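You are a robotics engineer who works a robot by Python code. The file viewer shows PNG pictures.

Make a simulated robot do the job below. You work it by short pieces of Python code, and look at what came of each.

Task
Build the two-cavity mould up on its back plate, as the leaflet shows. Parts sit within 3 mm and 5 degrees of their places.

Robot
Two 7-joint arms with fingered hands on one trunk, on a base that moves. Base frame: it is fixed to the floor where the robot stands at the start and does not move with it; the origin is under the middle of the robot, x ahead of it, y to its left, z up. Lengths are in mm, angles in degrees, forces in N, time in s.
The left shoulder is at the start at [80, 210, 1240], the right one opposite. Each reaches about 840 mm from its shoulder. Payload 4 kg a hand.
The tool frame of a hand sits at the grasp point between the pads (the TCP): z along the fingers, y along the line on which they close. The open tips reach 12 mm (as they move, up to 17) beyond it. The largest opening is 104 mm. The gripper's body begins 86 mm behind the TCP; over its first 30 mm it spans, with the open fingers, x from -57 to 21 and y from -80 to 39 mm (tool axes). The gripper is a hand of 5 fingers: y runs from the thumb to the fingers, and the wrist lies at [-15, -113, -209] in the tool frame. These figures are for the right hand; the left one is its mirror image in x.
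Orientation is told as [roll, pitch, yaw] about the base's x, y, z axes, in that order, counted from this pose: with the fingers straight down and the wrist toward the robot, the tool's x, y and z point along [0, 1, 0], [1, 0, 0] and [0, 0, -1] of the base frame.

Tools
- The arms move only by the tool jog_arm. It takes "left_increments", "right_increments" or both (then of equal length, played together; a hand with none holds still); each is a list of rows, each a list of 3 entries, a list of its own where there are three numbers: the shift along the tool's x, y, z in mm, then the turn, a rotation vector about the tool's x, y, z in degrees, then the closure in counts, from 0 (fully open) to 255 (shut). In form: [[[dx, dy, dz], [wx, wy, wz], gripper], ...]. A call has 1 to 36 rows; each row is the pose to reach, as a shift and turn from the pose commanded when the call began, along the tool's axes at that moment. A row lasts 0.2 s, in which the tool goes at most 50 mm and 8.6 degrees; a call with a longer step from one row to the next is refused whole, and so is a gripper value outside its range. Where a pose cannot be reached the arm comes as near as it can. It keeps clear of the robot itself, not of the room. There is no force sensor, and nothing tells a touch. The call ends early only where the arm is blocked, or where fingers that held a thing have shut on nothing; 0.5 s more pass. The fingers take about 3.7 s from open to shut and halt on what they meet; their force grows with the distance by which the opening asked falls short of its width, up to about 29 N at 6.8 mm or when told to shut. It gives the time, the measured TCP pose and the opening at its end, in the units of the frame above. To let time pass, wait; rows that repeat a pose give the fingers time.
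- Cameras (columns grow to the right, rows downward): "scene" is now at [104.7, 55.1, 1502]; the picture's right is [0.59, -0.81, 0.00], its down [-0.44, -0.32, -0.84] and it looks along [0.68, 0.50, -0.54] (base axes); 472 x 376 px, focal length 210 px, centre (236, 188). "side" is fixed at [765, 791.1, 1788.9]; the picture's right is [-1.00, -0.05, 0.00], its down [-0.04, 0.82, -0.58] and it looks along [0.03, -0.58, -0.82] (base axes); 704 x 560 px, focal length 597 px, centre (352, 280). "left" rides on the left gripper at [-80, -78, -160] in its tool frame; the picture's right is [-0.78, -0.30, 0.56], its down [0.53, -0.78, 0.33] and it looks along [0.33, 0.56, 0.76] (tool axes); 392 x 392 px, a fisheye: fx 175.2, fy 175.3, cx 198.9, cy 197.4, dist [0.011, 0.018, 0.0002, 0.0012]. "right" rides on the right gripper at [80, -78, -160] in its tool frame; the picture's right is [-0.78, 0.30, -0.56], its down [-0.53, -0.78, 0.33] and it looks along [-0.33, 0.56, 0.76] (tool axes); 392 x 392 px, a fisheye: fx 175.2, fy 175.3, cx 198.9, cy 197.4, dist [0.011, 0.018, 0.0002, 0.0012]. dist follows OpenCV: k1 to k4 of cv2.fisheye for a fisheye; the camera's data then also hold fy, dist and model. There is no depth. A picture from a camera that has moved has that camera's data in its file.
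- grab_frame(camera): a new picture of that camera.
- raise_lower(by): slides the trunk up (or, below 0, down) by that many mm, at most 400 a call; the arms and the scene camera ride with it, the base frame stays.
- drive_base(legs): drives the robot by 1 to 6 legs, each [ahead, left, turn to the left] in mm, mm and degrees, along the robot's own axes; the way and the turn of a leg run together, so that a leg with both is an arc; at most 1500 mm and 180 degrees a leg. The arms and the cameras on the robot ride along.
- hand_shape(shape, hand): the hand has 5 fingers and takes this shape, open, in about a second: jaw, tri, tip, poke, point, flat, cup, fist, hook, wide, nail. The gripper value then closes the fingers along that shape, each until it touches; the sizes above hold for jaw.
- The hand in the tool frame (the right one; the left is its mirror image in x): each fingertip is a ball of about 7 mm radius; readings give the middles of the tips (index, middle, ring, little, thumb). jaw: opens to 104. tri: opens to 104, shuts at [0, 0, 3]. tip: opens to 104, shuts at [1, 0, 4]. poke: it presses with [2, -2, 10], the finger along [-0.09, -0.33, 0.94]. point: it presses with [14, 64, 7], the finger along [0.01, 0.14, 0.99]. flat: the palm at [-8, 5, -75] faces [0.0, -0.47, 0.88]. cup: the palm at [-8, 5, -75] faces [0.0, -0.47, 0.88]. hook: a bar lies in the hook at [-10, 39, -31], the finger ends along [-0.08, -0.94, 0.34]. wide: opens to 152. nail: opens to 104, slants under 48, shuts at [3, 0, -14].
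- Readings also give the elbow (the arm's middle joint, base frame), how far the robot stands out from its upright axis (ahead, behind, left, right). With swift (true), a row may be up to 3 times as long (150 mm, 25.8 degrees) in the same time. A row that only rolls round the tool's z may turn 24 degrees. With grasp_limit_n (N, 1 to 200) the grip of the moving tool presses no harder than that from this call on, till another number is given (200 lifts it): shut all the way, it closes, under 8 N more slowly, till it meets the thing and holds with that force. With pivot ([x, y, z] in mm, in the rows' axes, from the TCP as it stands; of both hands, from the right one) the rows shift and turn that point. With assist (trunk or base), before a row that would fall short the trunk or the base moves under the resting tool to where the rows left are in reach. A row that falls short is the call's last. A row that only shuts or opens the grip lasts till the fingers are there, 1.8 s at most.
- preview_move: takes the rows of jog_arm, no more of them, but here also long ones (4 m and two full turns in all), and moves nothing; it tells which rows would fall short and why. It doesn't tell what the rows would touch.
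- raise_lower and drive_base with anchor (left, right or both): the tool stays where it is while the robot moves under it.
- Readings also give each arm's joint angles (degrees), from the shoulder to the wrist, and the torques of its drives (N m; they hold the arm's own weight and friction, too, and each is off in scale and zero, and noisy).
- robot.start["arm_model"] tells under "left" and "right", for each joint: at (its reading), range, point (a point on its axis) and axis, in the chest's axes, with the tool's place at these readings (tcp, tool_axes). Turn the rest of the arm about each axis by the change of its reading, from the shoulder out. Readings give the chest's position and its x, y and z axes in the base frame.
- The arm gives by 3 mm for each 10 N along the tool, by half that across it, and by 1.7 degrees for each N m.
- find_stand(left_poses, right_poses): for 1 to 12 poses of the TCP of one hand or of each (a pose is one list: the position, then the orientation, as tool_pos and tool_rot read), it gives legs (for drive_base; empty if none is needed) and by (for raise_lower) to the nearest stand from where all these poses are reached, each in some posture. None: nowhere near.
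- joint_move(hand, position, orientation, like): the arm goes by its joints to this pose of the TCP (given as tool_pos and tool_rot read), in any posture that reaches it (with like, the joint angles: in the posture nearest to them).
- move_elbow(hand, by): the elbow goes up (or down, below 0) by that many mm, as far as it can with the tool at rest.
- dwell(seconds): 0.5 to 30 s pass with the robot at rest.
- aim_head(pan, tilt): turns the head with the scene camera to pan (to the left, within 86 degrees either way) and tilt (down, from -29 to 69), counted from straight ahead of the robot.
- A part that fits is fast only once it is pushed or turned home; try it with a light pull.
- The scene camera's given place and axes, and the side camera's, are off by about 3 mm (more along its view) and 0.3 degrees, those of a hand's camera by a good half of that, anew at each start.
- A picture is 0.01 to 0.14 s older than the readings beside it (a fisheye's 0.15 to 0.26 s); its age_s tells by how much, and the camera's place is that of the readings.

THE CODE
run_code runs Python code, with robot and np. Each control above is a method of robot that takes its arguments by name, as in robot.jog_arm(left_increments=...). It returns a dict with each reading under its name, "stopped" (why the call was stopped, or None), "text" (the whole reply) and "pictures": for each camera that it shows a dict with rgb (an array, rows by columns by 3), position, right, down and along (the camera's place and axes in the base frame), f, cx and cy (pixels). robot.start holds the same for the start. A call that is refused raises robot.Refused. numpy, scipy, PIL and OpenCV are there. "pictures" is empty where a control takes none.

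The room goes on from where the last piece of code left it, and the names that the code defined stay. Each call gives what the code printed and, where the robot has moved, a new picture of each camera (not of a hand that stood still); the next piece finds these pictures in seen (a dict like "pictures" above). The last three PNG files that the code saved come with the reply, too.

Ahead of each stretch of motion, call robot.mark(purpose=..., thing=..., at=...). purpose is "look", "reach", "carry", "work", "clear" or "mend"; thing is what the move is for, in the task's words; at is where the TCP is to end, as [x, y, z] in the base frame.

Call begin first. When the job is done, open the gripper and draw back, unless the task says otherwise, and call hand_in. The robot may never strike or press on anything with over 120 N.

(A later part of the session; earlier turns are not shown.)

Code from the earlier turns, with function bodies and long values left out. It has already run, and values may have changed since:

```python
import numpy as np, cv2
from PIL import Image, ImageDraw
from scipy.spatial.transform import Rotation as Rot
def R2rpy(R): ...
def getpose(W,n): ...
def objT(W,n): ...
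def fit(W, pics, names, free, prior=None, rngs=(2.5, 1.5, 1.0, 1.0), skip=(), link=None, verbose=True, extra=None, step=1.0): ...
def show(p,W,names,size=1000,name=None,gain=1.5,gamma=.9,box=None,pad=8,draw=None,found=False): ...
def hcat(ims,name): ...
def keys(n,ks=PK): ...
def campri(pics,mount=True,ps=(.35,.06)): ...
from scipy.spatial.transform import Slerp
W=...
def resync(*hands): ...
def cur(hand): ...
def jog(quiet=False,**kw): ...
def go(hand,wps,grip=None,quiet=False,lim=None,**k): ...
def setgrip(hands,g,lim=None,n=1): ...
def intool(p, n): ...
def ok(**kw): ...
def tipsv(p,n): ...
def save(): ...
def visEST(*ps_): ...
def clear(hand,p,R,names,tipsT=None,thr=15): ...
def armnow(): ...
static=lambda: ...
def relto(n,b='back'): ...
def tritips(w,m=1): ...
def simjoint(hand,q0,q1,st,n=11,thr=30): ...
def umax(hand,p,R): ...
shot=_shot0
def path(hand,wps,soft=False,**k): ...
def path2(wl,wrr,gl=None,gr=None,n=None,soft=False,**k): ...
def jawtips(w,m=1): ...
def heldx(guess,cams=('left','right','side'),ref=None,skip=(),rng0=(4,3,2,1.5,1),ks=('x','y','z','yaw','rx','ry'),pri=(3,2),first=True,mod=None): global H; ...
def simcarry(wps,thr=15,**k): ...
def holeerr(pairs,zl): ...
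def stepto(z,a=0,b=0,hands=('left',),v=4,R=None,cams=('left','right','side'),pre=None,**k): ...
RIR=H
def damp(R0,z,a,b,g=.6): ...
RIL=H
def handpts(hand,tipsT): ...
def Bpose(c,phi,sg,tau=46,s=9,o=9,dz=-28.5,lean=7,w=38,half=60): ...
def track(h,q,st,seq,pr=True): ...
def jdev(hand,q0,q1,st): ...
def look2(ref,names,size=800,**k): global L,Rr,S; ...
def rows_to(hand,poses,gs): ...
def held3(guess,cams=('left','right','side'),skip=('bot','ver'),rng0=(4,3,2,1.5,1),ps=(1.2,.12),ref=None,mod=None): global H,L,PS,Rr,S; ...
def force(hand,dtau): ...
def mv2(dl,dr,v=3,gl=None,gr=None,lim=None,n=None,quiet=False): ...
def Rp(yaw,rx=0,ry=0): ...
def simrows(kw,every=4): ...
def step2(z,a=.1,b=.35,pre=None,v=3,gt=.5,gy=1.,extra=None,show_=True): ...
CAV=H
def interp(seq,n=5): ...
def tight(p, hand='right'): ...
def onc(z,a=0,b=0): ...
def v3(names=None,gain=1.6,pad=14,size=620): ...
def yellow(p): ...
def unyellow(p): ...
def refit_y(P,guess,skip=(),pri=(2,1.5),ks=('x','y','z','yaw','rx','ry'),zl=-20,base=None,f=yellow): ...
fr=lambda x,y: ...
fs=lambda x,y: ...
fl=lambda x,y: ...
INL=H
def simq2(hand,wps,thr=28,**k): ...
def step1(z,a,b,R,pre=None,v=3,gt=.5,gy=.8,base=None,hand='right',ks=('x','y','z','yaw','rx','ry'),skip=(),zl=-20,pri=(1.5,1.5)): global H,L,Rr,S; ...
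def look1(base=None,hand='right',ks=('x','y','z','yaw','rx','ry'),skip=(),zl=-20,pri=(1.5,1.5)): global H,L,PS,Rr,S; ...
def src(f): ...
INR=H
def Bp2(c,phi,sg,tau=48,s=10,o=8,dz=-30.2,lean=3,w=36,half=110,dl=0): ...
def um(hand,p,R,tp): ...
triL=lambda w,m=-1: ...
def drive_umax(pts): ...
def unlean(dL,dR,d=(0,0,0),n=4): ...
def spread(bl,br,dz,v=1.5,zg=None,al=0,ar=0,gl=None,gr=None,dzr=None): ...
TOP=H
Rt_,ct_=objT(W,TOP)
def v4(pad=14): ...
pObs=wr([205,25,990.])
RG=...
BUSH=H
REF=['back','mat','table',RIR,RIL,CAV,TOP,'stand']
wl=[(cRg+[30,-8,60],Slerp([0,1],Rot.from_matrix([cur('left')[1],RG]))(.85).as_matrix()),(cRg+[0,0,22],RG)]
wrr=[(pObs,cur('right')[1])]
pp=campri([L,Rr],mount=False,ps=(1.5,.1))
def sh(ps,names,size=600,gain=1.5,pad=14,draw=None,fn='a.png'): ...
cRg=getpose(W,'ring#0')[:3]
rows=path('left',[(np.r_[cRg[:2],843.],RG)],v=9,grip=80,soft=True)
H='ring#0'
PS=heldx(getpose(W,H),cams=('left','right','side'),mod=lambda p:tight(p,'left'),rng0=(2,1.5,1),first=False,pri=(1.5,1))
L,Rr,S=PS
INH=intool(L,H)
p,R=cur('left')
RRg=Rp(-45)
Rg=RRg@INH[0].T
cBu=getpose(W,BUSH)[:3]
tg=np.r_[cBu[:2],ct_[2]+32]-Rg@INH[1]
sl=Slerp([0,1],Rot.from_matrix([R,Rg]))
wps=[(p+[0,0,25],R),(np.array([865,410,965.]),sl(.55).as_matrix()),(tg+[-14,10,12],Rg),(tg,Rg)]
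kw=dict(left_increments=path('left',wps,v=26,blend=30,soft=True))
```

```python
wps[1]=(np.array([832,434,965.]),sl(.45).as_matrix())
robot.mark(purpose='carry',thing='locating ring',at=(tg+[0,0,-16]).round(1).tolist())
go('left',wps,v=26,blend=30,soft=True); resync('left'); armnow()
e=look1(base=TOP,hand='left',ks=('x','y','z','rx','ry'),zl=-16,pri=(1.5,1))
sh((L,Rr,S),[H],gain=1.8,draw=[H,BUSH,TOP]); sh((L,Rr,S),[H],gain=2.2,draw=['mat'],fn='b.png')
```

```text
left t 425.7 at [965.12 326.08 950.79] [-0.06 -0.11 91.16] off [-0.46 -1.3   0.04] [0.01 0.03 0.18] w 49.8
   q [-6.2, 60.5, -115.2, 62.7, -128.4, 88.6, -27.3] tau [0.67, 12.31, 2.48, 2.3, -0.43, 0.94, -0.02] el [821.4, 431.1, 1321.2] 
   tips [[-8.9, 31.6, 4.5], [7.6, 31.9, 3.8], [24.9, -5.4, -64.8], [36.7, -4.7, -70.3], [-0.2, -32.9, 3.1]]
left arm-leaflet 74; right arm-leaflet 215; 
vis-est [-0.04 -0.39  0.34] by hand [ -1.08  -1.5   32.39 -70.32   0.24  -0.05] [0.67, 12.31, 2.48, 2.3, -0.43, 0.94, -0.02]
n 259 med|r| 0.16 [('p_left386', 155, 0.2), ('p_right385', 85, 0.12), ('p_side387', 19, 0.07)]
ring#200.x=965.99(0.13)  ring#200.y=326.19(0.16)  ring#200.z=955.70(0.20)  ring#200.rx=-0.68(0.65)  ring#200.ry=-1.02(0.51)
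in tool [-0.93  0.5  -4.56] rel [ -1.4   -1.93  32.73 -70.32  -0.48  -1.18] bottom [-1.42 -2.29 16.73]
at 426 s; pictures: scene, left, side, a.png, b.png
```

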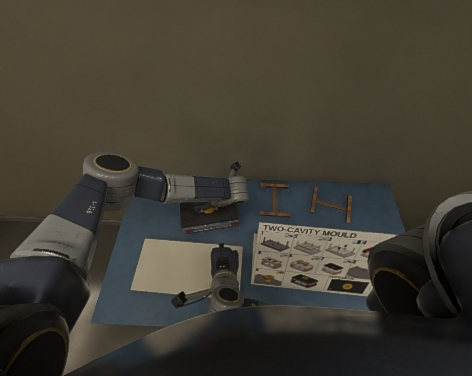

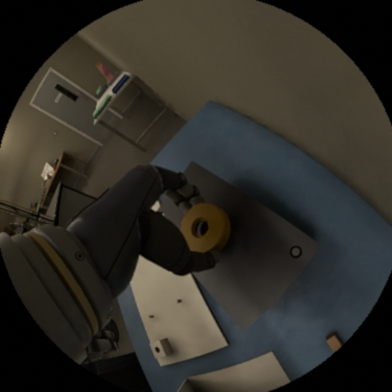

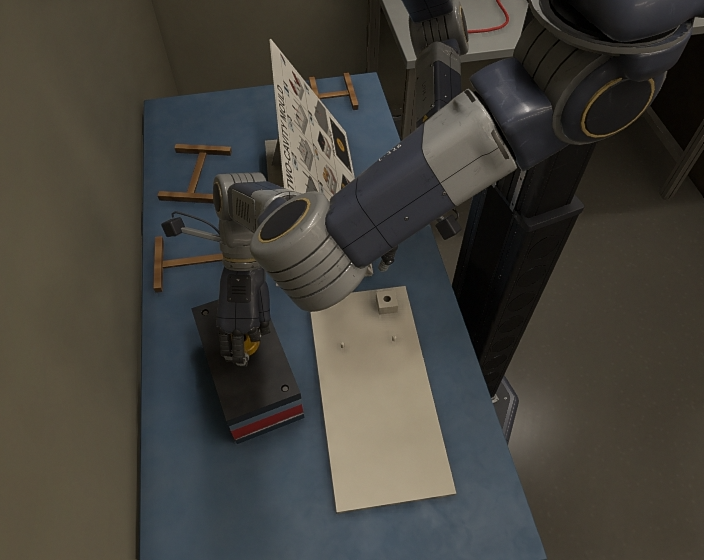

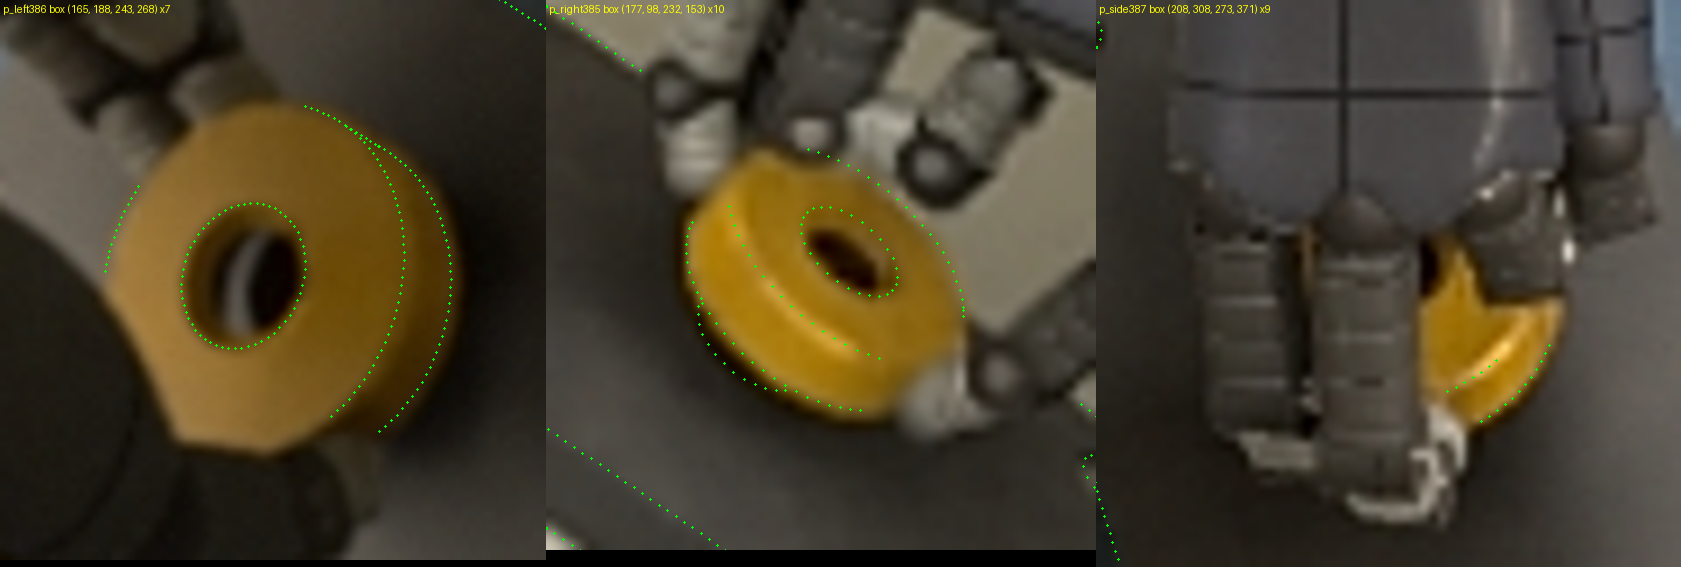

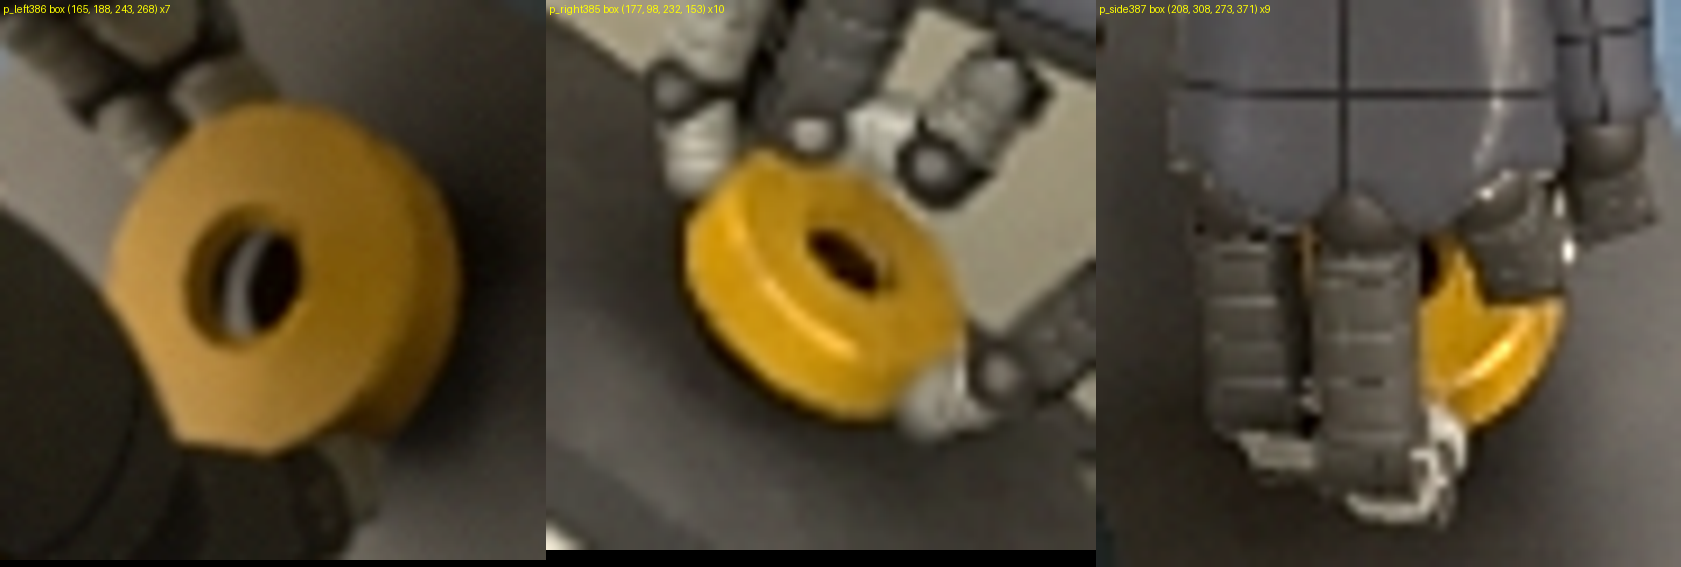

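```python
W[H+'.x']+=.1; W[H+'.y']+=.25; RRg=Rp(W[H+'.yaw'])
e=step1(22.5,.2,-.2,RRg,pre=29,v=3,gt=0,base=TOP,hand='left',ks=('x','y','z','rx','ry'),zl=-16,pri=(1.5,1))
sh((L,Rr,S),[H],gain=1.8,draw=[H,BUSH,TOP])
```

```text
left t 427.1 at [967.32 329.53 941.72] [ 0.03 -0.19 91.14] off [1.69 1.85 0.82] [ 0.08  0.09 -0.01] w 49.7
vis-est [0.06 0.11 0.67] by hand [  1.35   0.48  23.15 -70.31   0.26   0.03] [-0.07, 11.5, 2.18, 2.17, -0.51, 0.85, 0.01]
n 275 med|r| 0.19 [('p_left389', 159, 0.2), ('p_right388', 91, 0.19), ('p_side390', 25, 0.11)]
ring#201.x=967.05(0.13)  ring#201.y=329.14(0.16)  ring#201.z=946.33(0.21)  ring#201.rx=-0.60(0.67)  ring#201.ry=-0.91(0.50)
in tool [-0.69  0.61 -4.43] rel [  0.87   0.26  23.36 -70.32  -0.4   -1.07] bottom [ 0.86 -0.06  7.37]
at 427 s; pictures: scene, left, side, a.png
```

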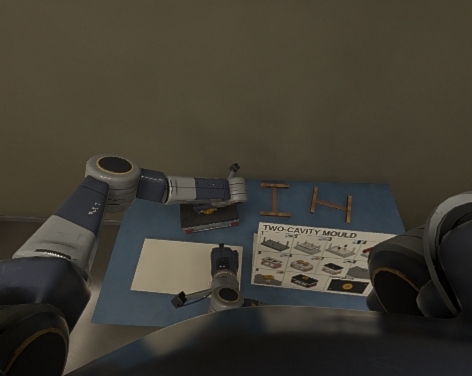

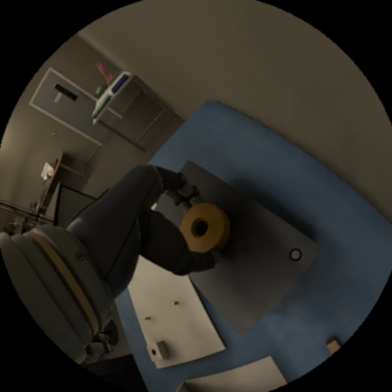

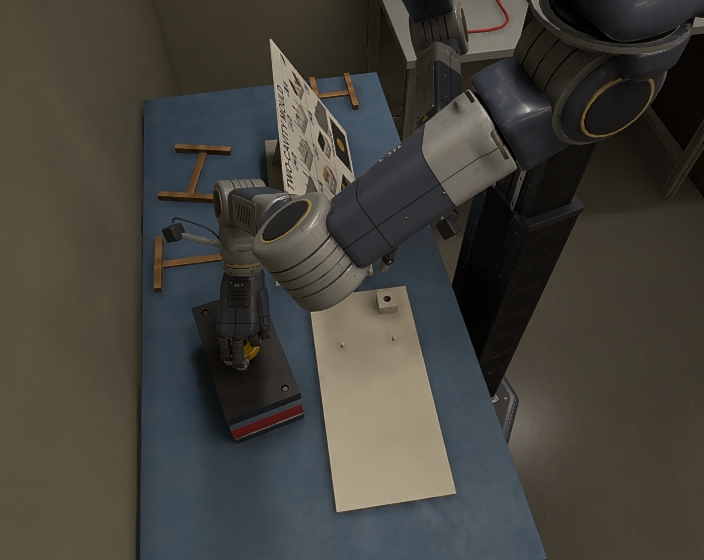

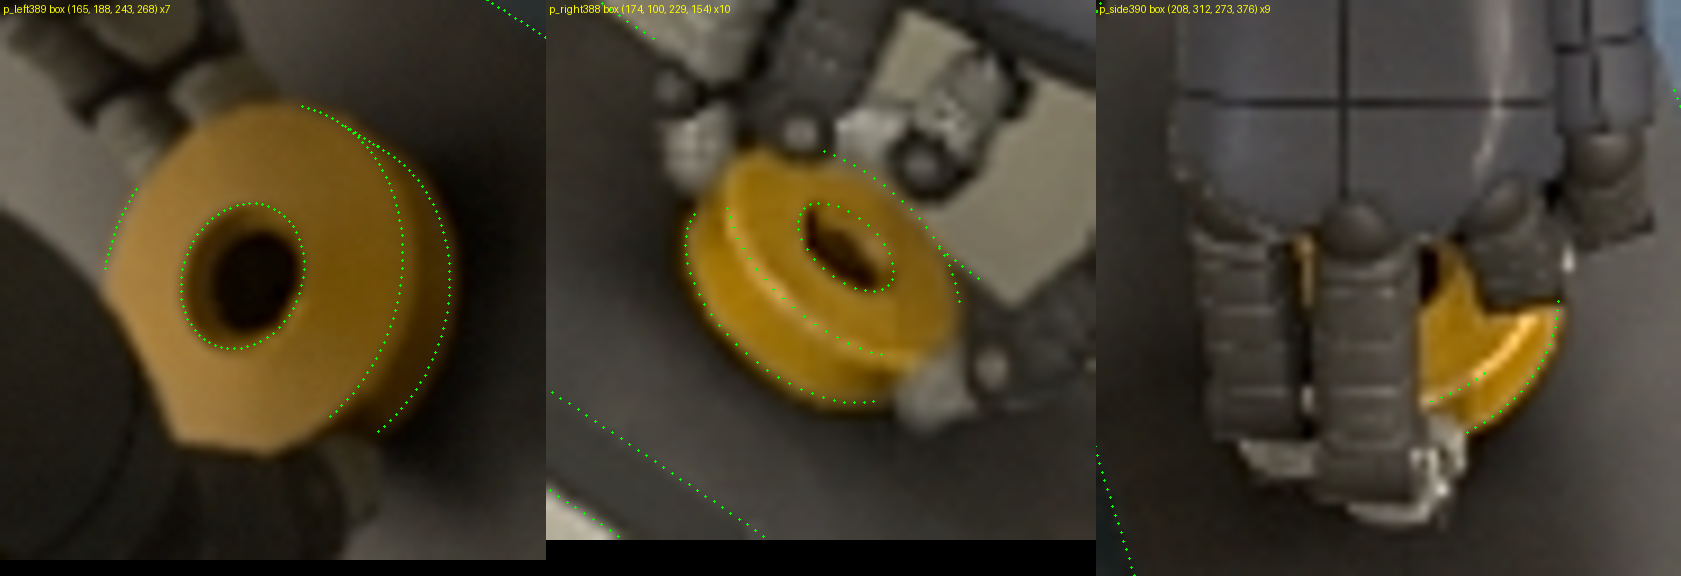

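```python
e=step1(15.3,.3,-.1,RRg,v=2.7,gt=0,base=TOP,hand='left',ks=('x','y','z','rx','ry'),zl=-16,pri=(1.5,1))
sh((L,Rr,S),[H],gain=1.8,draw=[H,BUSH,TOP])
```

```text
left t 428.1 at [965.21 328.43 934.25] [-0.04 -0.18 91.06] off [-0.77  0.48  0.41] [ 0.03 -0.01 -0.09] w 49.7
vis-est [ 0.07 -0.37  0.44] by hand [  0.5    0.07  15.69 -70.34   0.25  -0.04] [0.38, 11.63, 2.29, 2.73, -0.25, 0.75, -0.03]
n 228 med|r| 0.17 [('p_left392', 125, 0.17), ('p_right391', 86, 0.17), ('p_side393', 17, 0.11)]
ring#202.x=966.49(0.13)  ring#202.y=328.27(0.17)  ring#202.z=939.03(0.20)  ring#202.rx=-0.94(0.64)  ring#202.ry=0.13(0.52)
in tool [-0.75  0.49 -4.59] rel [  0.01  -0.29  16.07 -70.35  -0.74  -0.03] bottom [-0.18 -0.37  0.07]
at 428 s; pictures: scene, left, side, a.png
```

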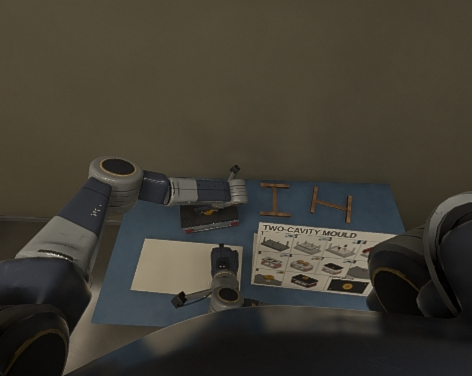

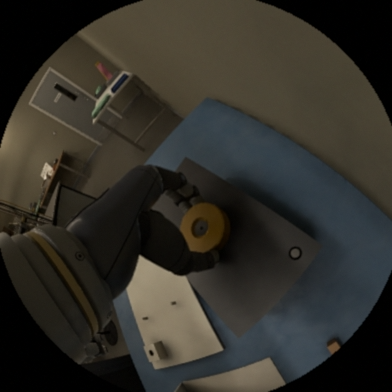

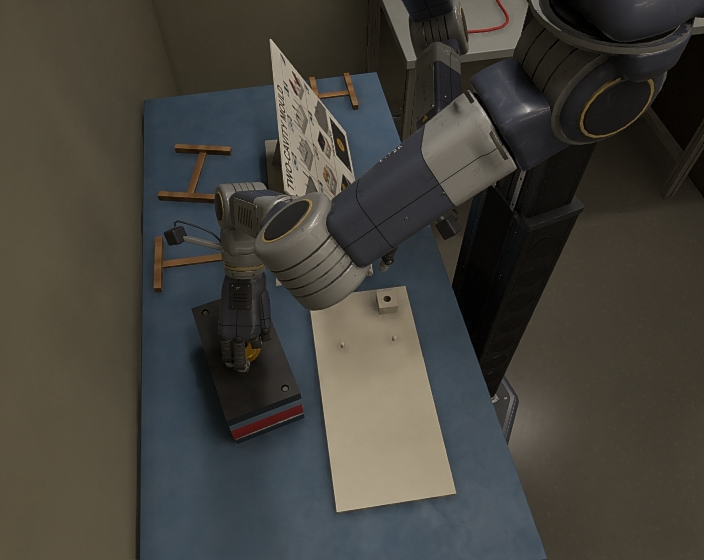

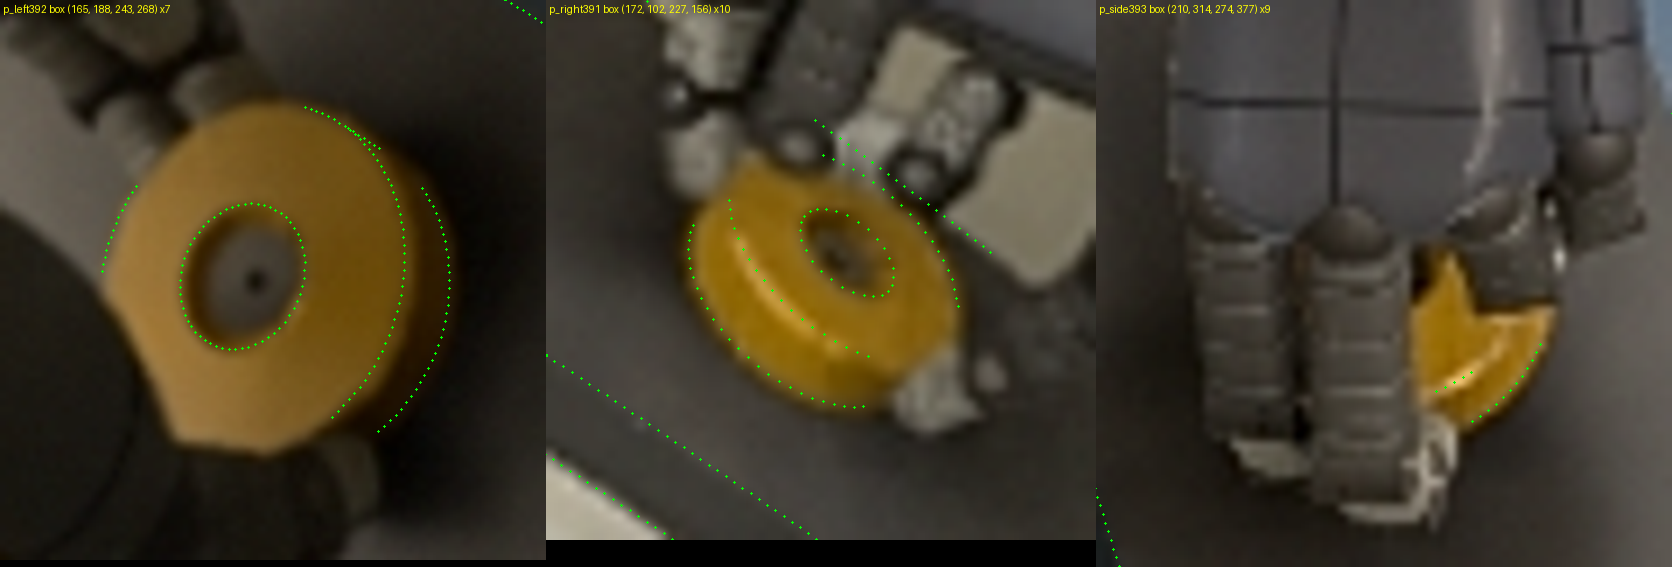

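```python
pEnd=np.array([830,470,1040.]); robot.mark(purpose='clear',thing='locating ring',at=pEnd.tolist())
setgrip('left',75); resync(); p,R=cur('left')
wl=[(p+[0,0,45],R),(pEnd,R)]; rows=path('left',wl,v=30,grip=0,soft=True)
print(clear('right',*cur('right'),static(),tritips(104),thr=60))
kw=dict(left_increments=rows,right_increments=[[[0,0,0],[0,0,0],0]]*len(rows)); print(ok(**kw)); jog(**kw); resync()
PS=heldx(getpose(W,H),cams=('left','right','side'),rng0=(2,1.5,1),first=False,pri=(2,2)); L,Rr,S=PS
print('ring rel top',relto(H,TOP)); RING=H
for n in (RING,BUSH,TOP,CAV,INL,INR,RIL,RIR,'ej'): print(n,relto(n))
sh((Rr,S),[RING,TOP,'back'],size=850,gain=2,draw=['mat'],pad=10); sh((Rr,S),[RING,TOP,'back'],size=850,gain=2,draw=[RING,TOP,CAV,RIL,RIR,'back','ej'],pad=10,fn='b.png')
```

```text
left t 429.6 at [965.28 328.5  934.02] [-0.03 -0.19 91.12] off [-0.47  0.73 -0.42] [ 0.03 -0.    0.01] w 74.6
   q [-7.5, 58.7, -115.7, 58.9, -128.8, 86.2, -27.9] tau [0.45, 11.62, 1.95, 2.32, -0.36, 0.82, -0.01] el [819.2, 424.1, 1313.9] 
   tips [[-8.5, 43.1, 3.9], [8.7, 48.2, 4.2], [25.0, -7.4, -56.1], [36.0, -8.6, -62.8], [-0.1, -44.6, 3.6]]
[]
True
left t 432.3 at [ 830.58  470.6  1040.22] [-0.06 -0.13 91.12] off [0.58 0.6  0.22] [-0.06 -0.03  0.01] w 97.7
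   q [34.1, 77.4, -132.9, 107.8, -135.8, 89.6, -21.8] tau [-0.1, 9.25, 2.55, 2.8, -0.3, 1.03, 0.07] el [711.0, 587.9, 1413.0] 
   tips [[-8.7, 56.8, 2.2], [8.9, 59.3, 4.0], [25.0, -7.4, -56.1], [36.2, -7.7, -62.1], [0.0, -58.8, 2.2]]
right t 432.3 at [769.13 211.26 988.96] [ 0.12  0.04 22.13] off [ 0.43  1.06 -0.42] [-0.03 -0.07  0.03] w 98.2
   q [-10.0, -25.4, -55.2, 101.7, -55.9, -73.8, 73.8] tau [-0.56, -1.78, -1.41, 4.59, -0.92, 0.18, 0.06] el [657.8, -148.1, 1197.8] 
   tips [[8.2, 59.6, 3.2], [-9.0, 59.1, 4.0], [-25.2, -7.3, -54.9], [-36.0, -8.3, -62.4], [-0.9, -58.6, 1.0]]
n 392 med|r| 0.18 [('p_left394', 141, 0.17), ('p_right395', 100, 0.2), ('p_side396', 151, 0.19)]
ring#203.x=966.61(0.10)  ring#203.y=327.67(0.11)  ring#203.z=937.87(0.22)  ring#203.yaw=-44.84(2.00)  ring#203.rx=0.35(0.53)  ring#203.ry=-1.31(0.54)
ring#203 [966.61 327.67 937.87 -44.84   0.35  -1.31] in tool [-133.12 -145.79  100.67] rel [ -0.02  -0.4   99.58 -70.45   0.35  -1.31]
ring rel top [ -0.13  -0.89  14.9  -70.32   0.55  -1.47]
ring#203 [ -0.02  -0.4   99.58 -70.45   0.35  -1.31]
bush#198 [  0.29   0.27  94.63 -14.36   0.     0.  ]
top#192 [ 0.05  0.51 84.68 -0.13  0.08  0.24]
cav#168 [-0.54  0.36 62.04 -0.13 -0.01  0.09]
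ins#176 [-1.06 40.91 71.61 89.94  1.18 -0.53]
ins#183 [ -1.07 -39.6   71.13 -90.63  -0.88   0.17]
riser#155 [   0.57   93.9    41.96 -179.32    0.98    0.02]
riser#147 [  0.06 -92.34  42.04  -0.1   -0.44  -0.09]
ej [-0.21  0.96 13.51 -0.03  0.08  0.03]
at 433 s; pictures: scene, right, left, side, a.png, b.png
```

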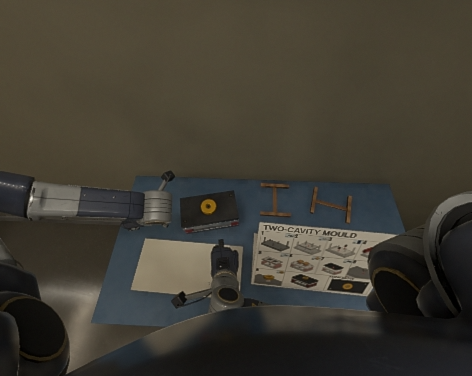

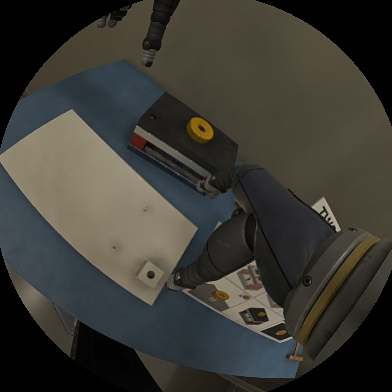

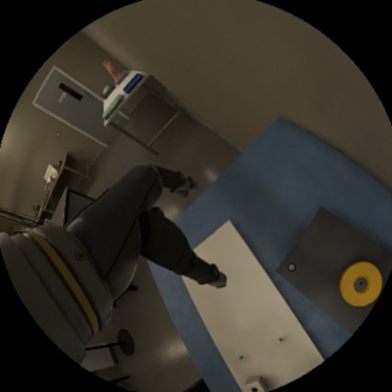

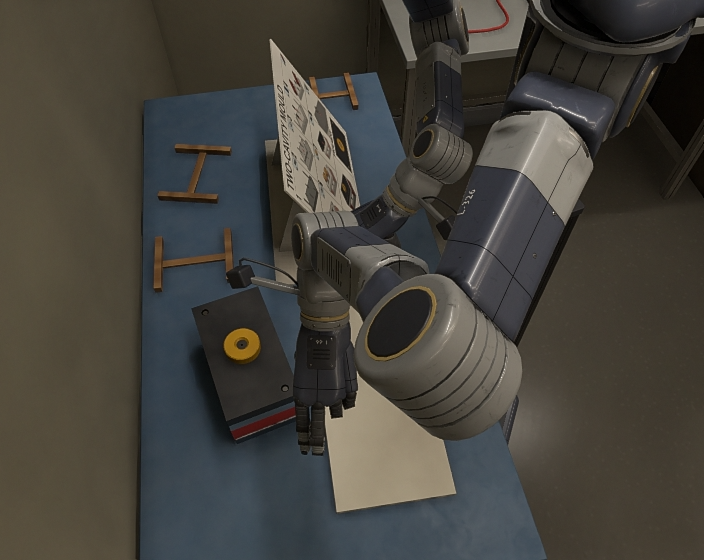

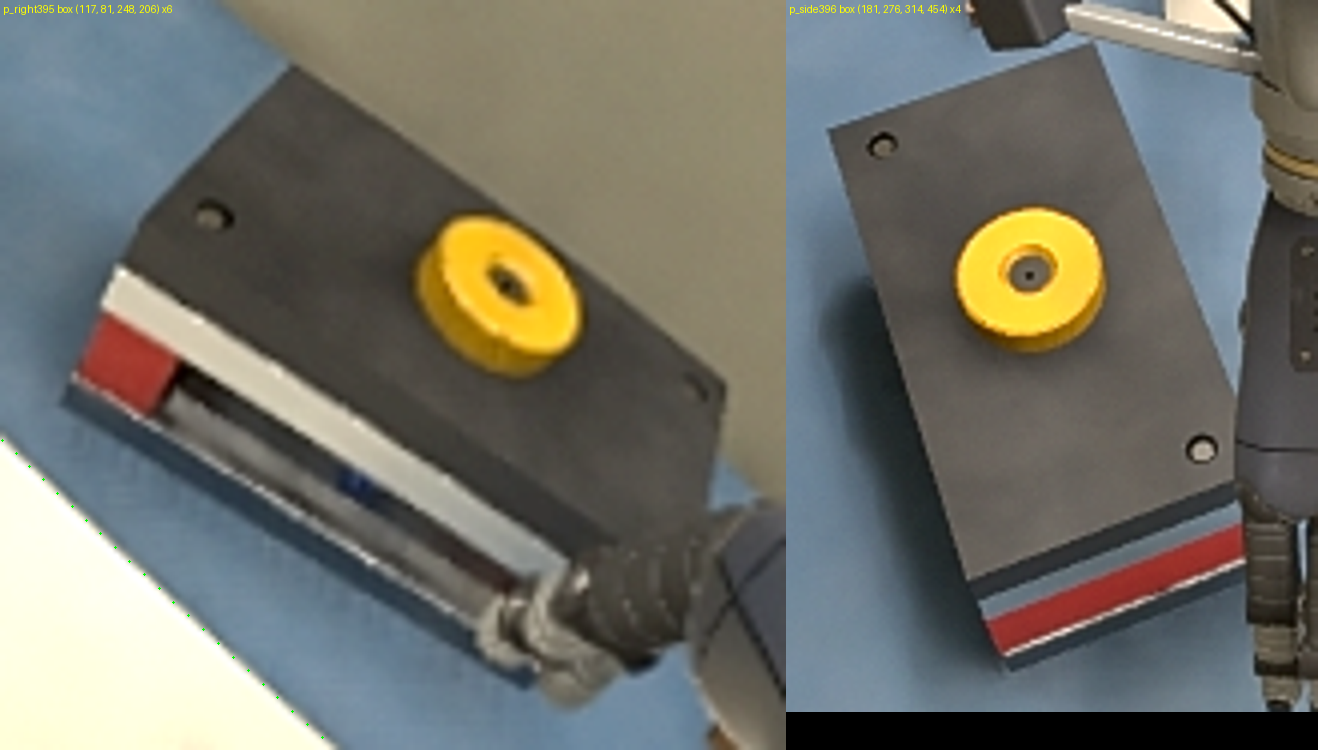

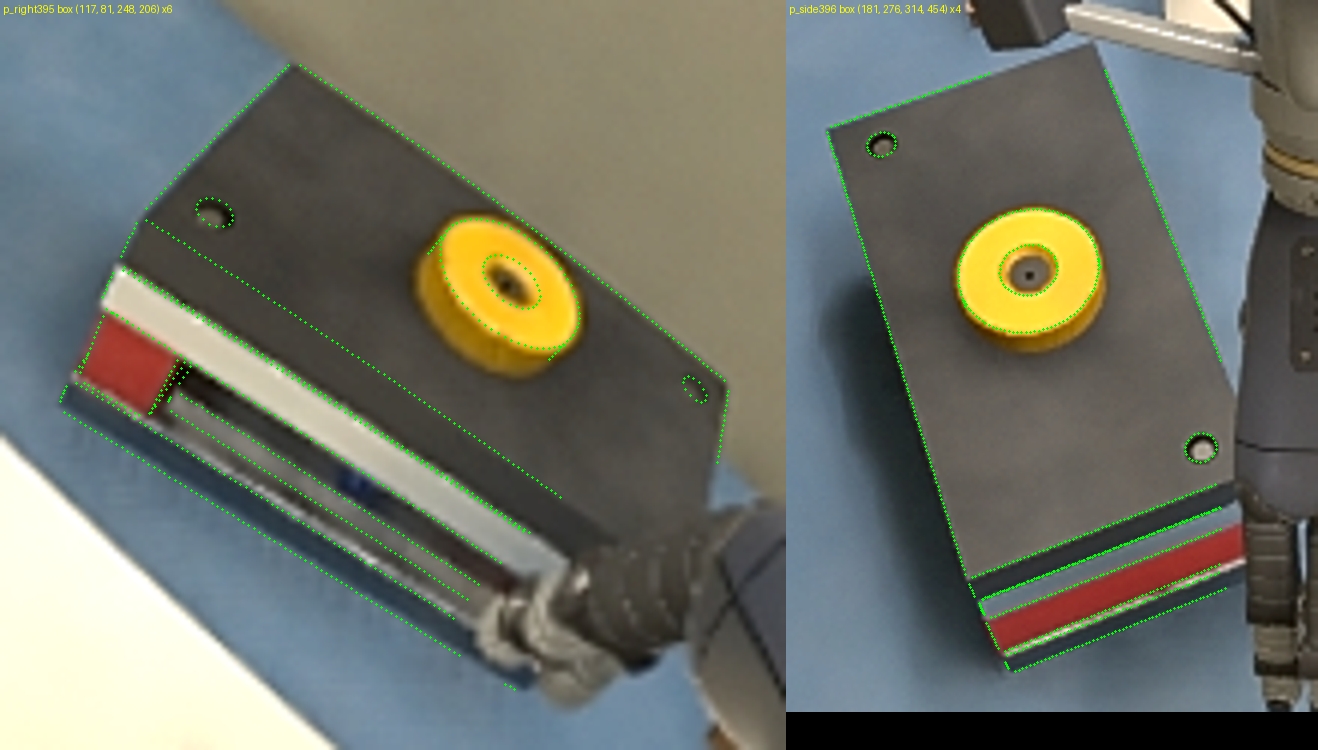

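```python
H=None; save()
S_start=robot.start['pictures']['side']
a=np.clip(S_start['rgb'][20:380,130:440]*1.4,0,255).astype(np.uint8); b=np.clip(S['rgb'][20:380,130:440]*1.4,0,255).astype(np.uint8)
Image.fromarray(np.hstack([a,b])).resize((1736,1008),Image.LANCZOS).save('a.png')
R0_,t0_=objT(W,'leaf'); R1_,t1_=objT(W,'leaf#1'); print(getpose(W,'leaf'),getpose(W,'leaf#1'))
for nm,x in dict(centre=[0,0,0],e1=[150,0,0],e2=[-150,0,0],c1=[150,210,0],c2=[150,-210,0],c3=[-150,210,0],c4=[-150,-210,0]).items():
    p0=t0_+R0_@x; p1=t1_+R1_@x; print(nm,p0.round(0),p1.round(0),np.linalg.norm(p1-p0).round(1))
sh((S,),['leaf#1'],size=800,draw=['leaf#1'],fn='b.png')
```

```text
[ 834.57 -107.95  956.      0.94   -0.01  -59.95] [868.43 -94.24 956.    10.56  -0.01 -59.95]
centre [ 835. -108.  956.] [868. -94. 956.] 36.5
e1 [ 910. -107. 1086.] [ 942.  -80. 1086.] 41.8
e2 [ 759. -109.  826.] [ 795. -108.  826.] 35.1
c1 [ 906.  103. 1086.] [ 904.  126. 1086.] 22.8
c2 [ 913. -317. 1086.] [ 981. -287. 1086.] 73.9
c3 [756. 101. 826.] [756.  98. 826.] 2.3
c4 [ 763. -319.  826.] [ 833. -314.  826.] 70.3
at 433 s; pictures: a.png, b.png
```

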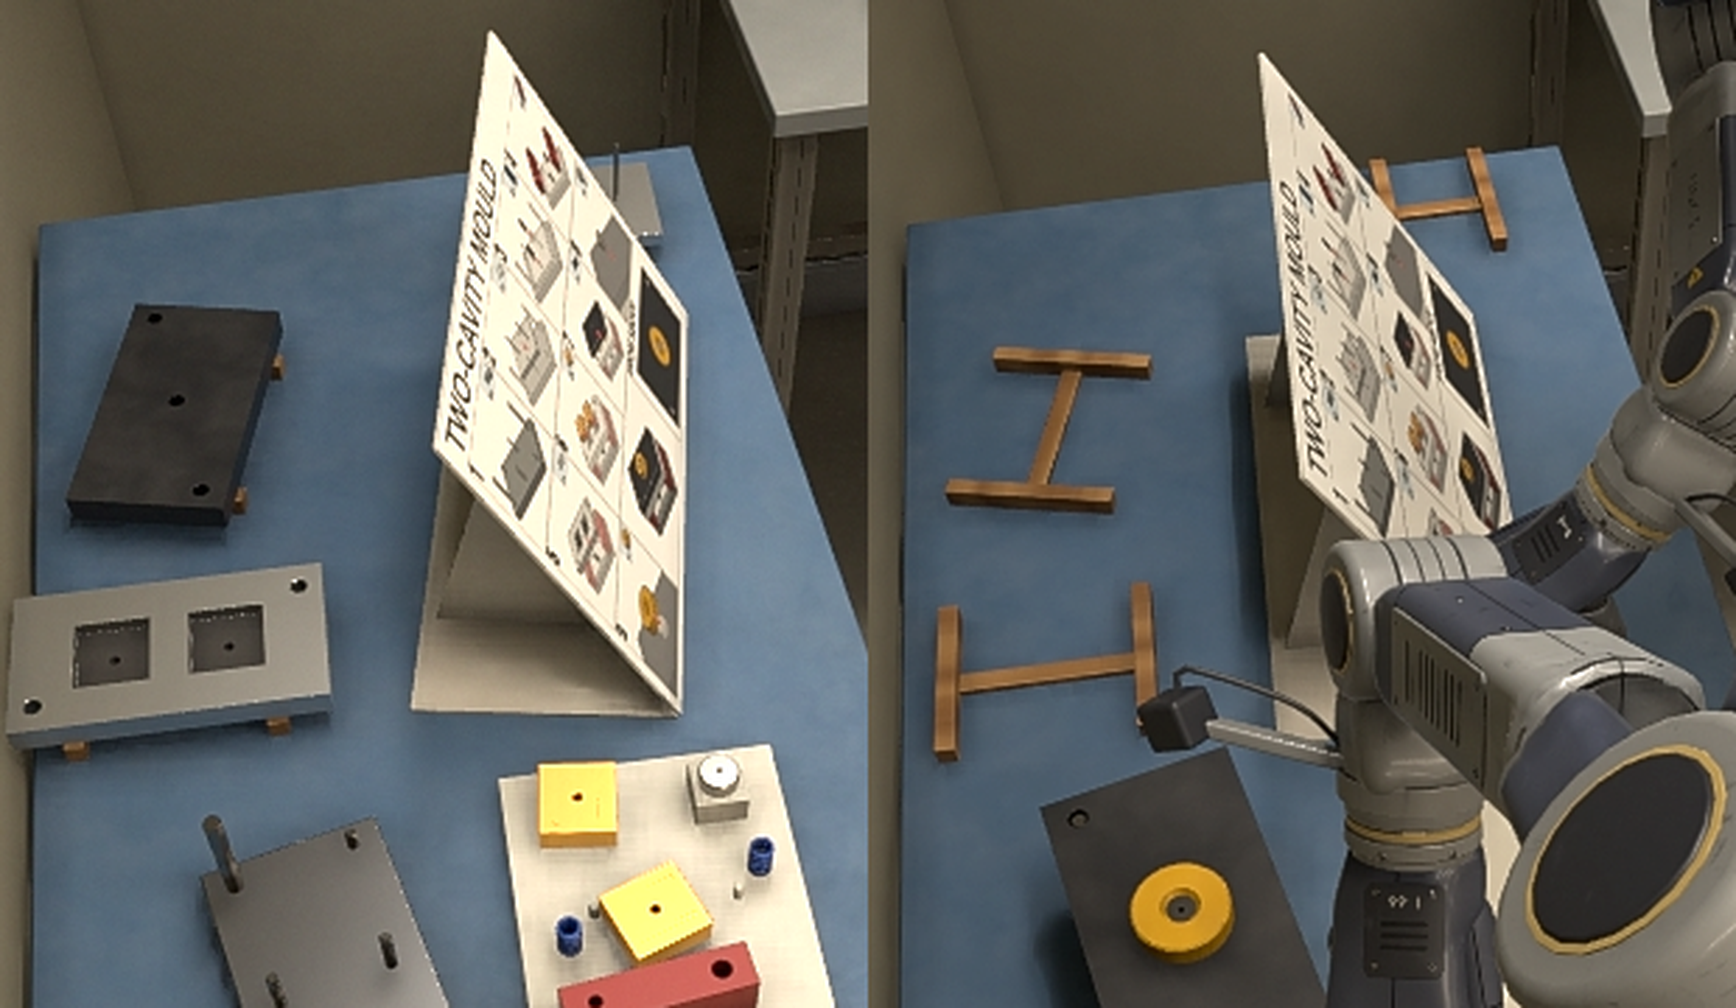

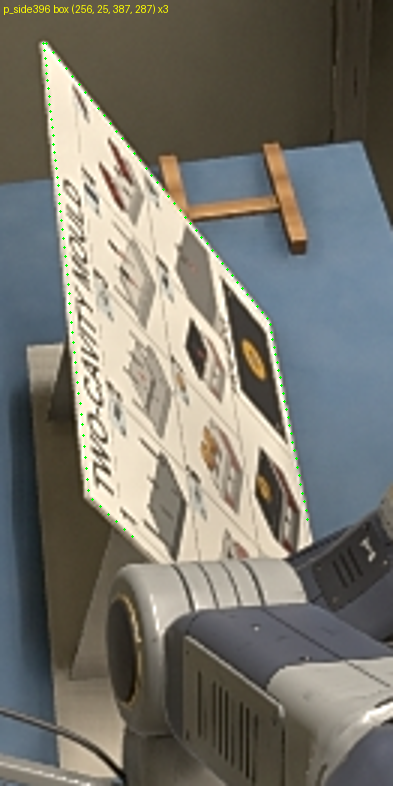

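Request:
hand_in()

```text
Handed in.
```

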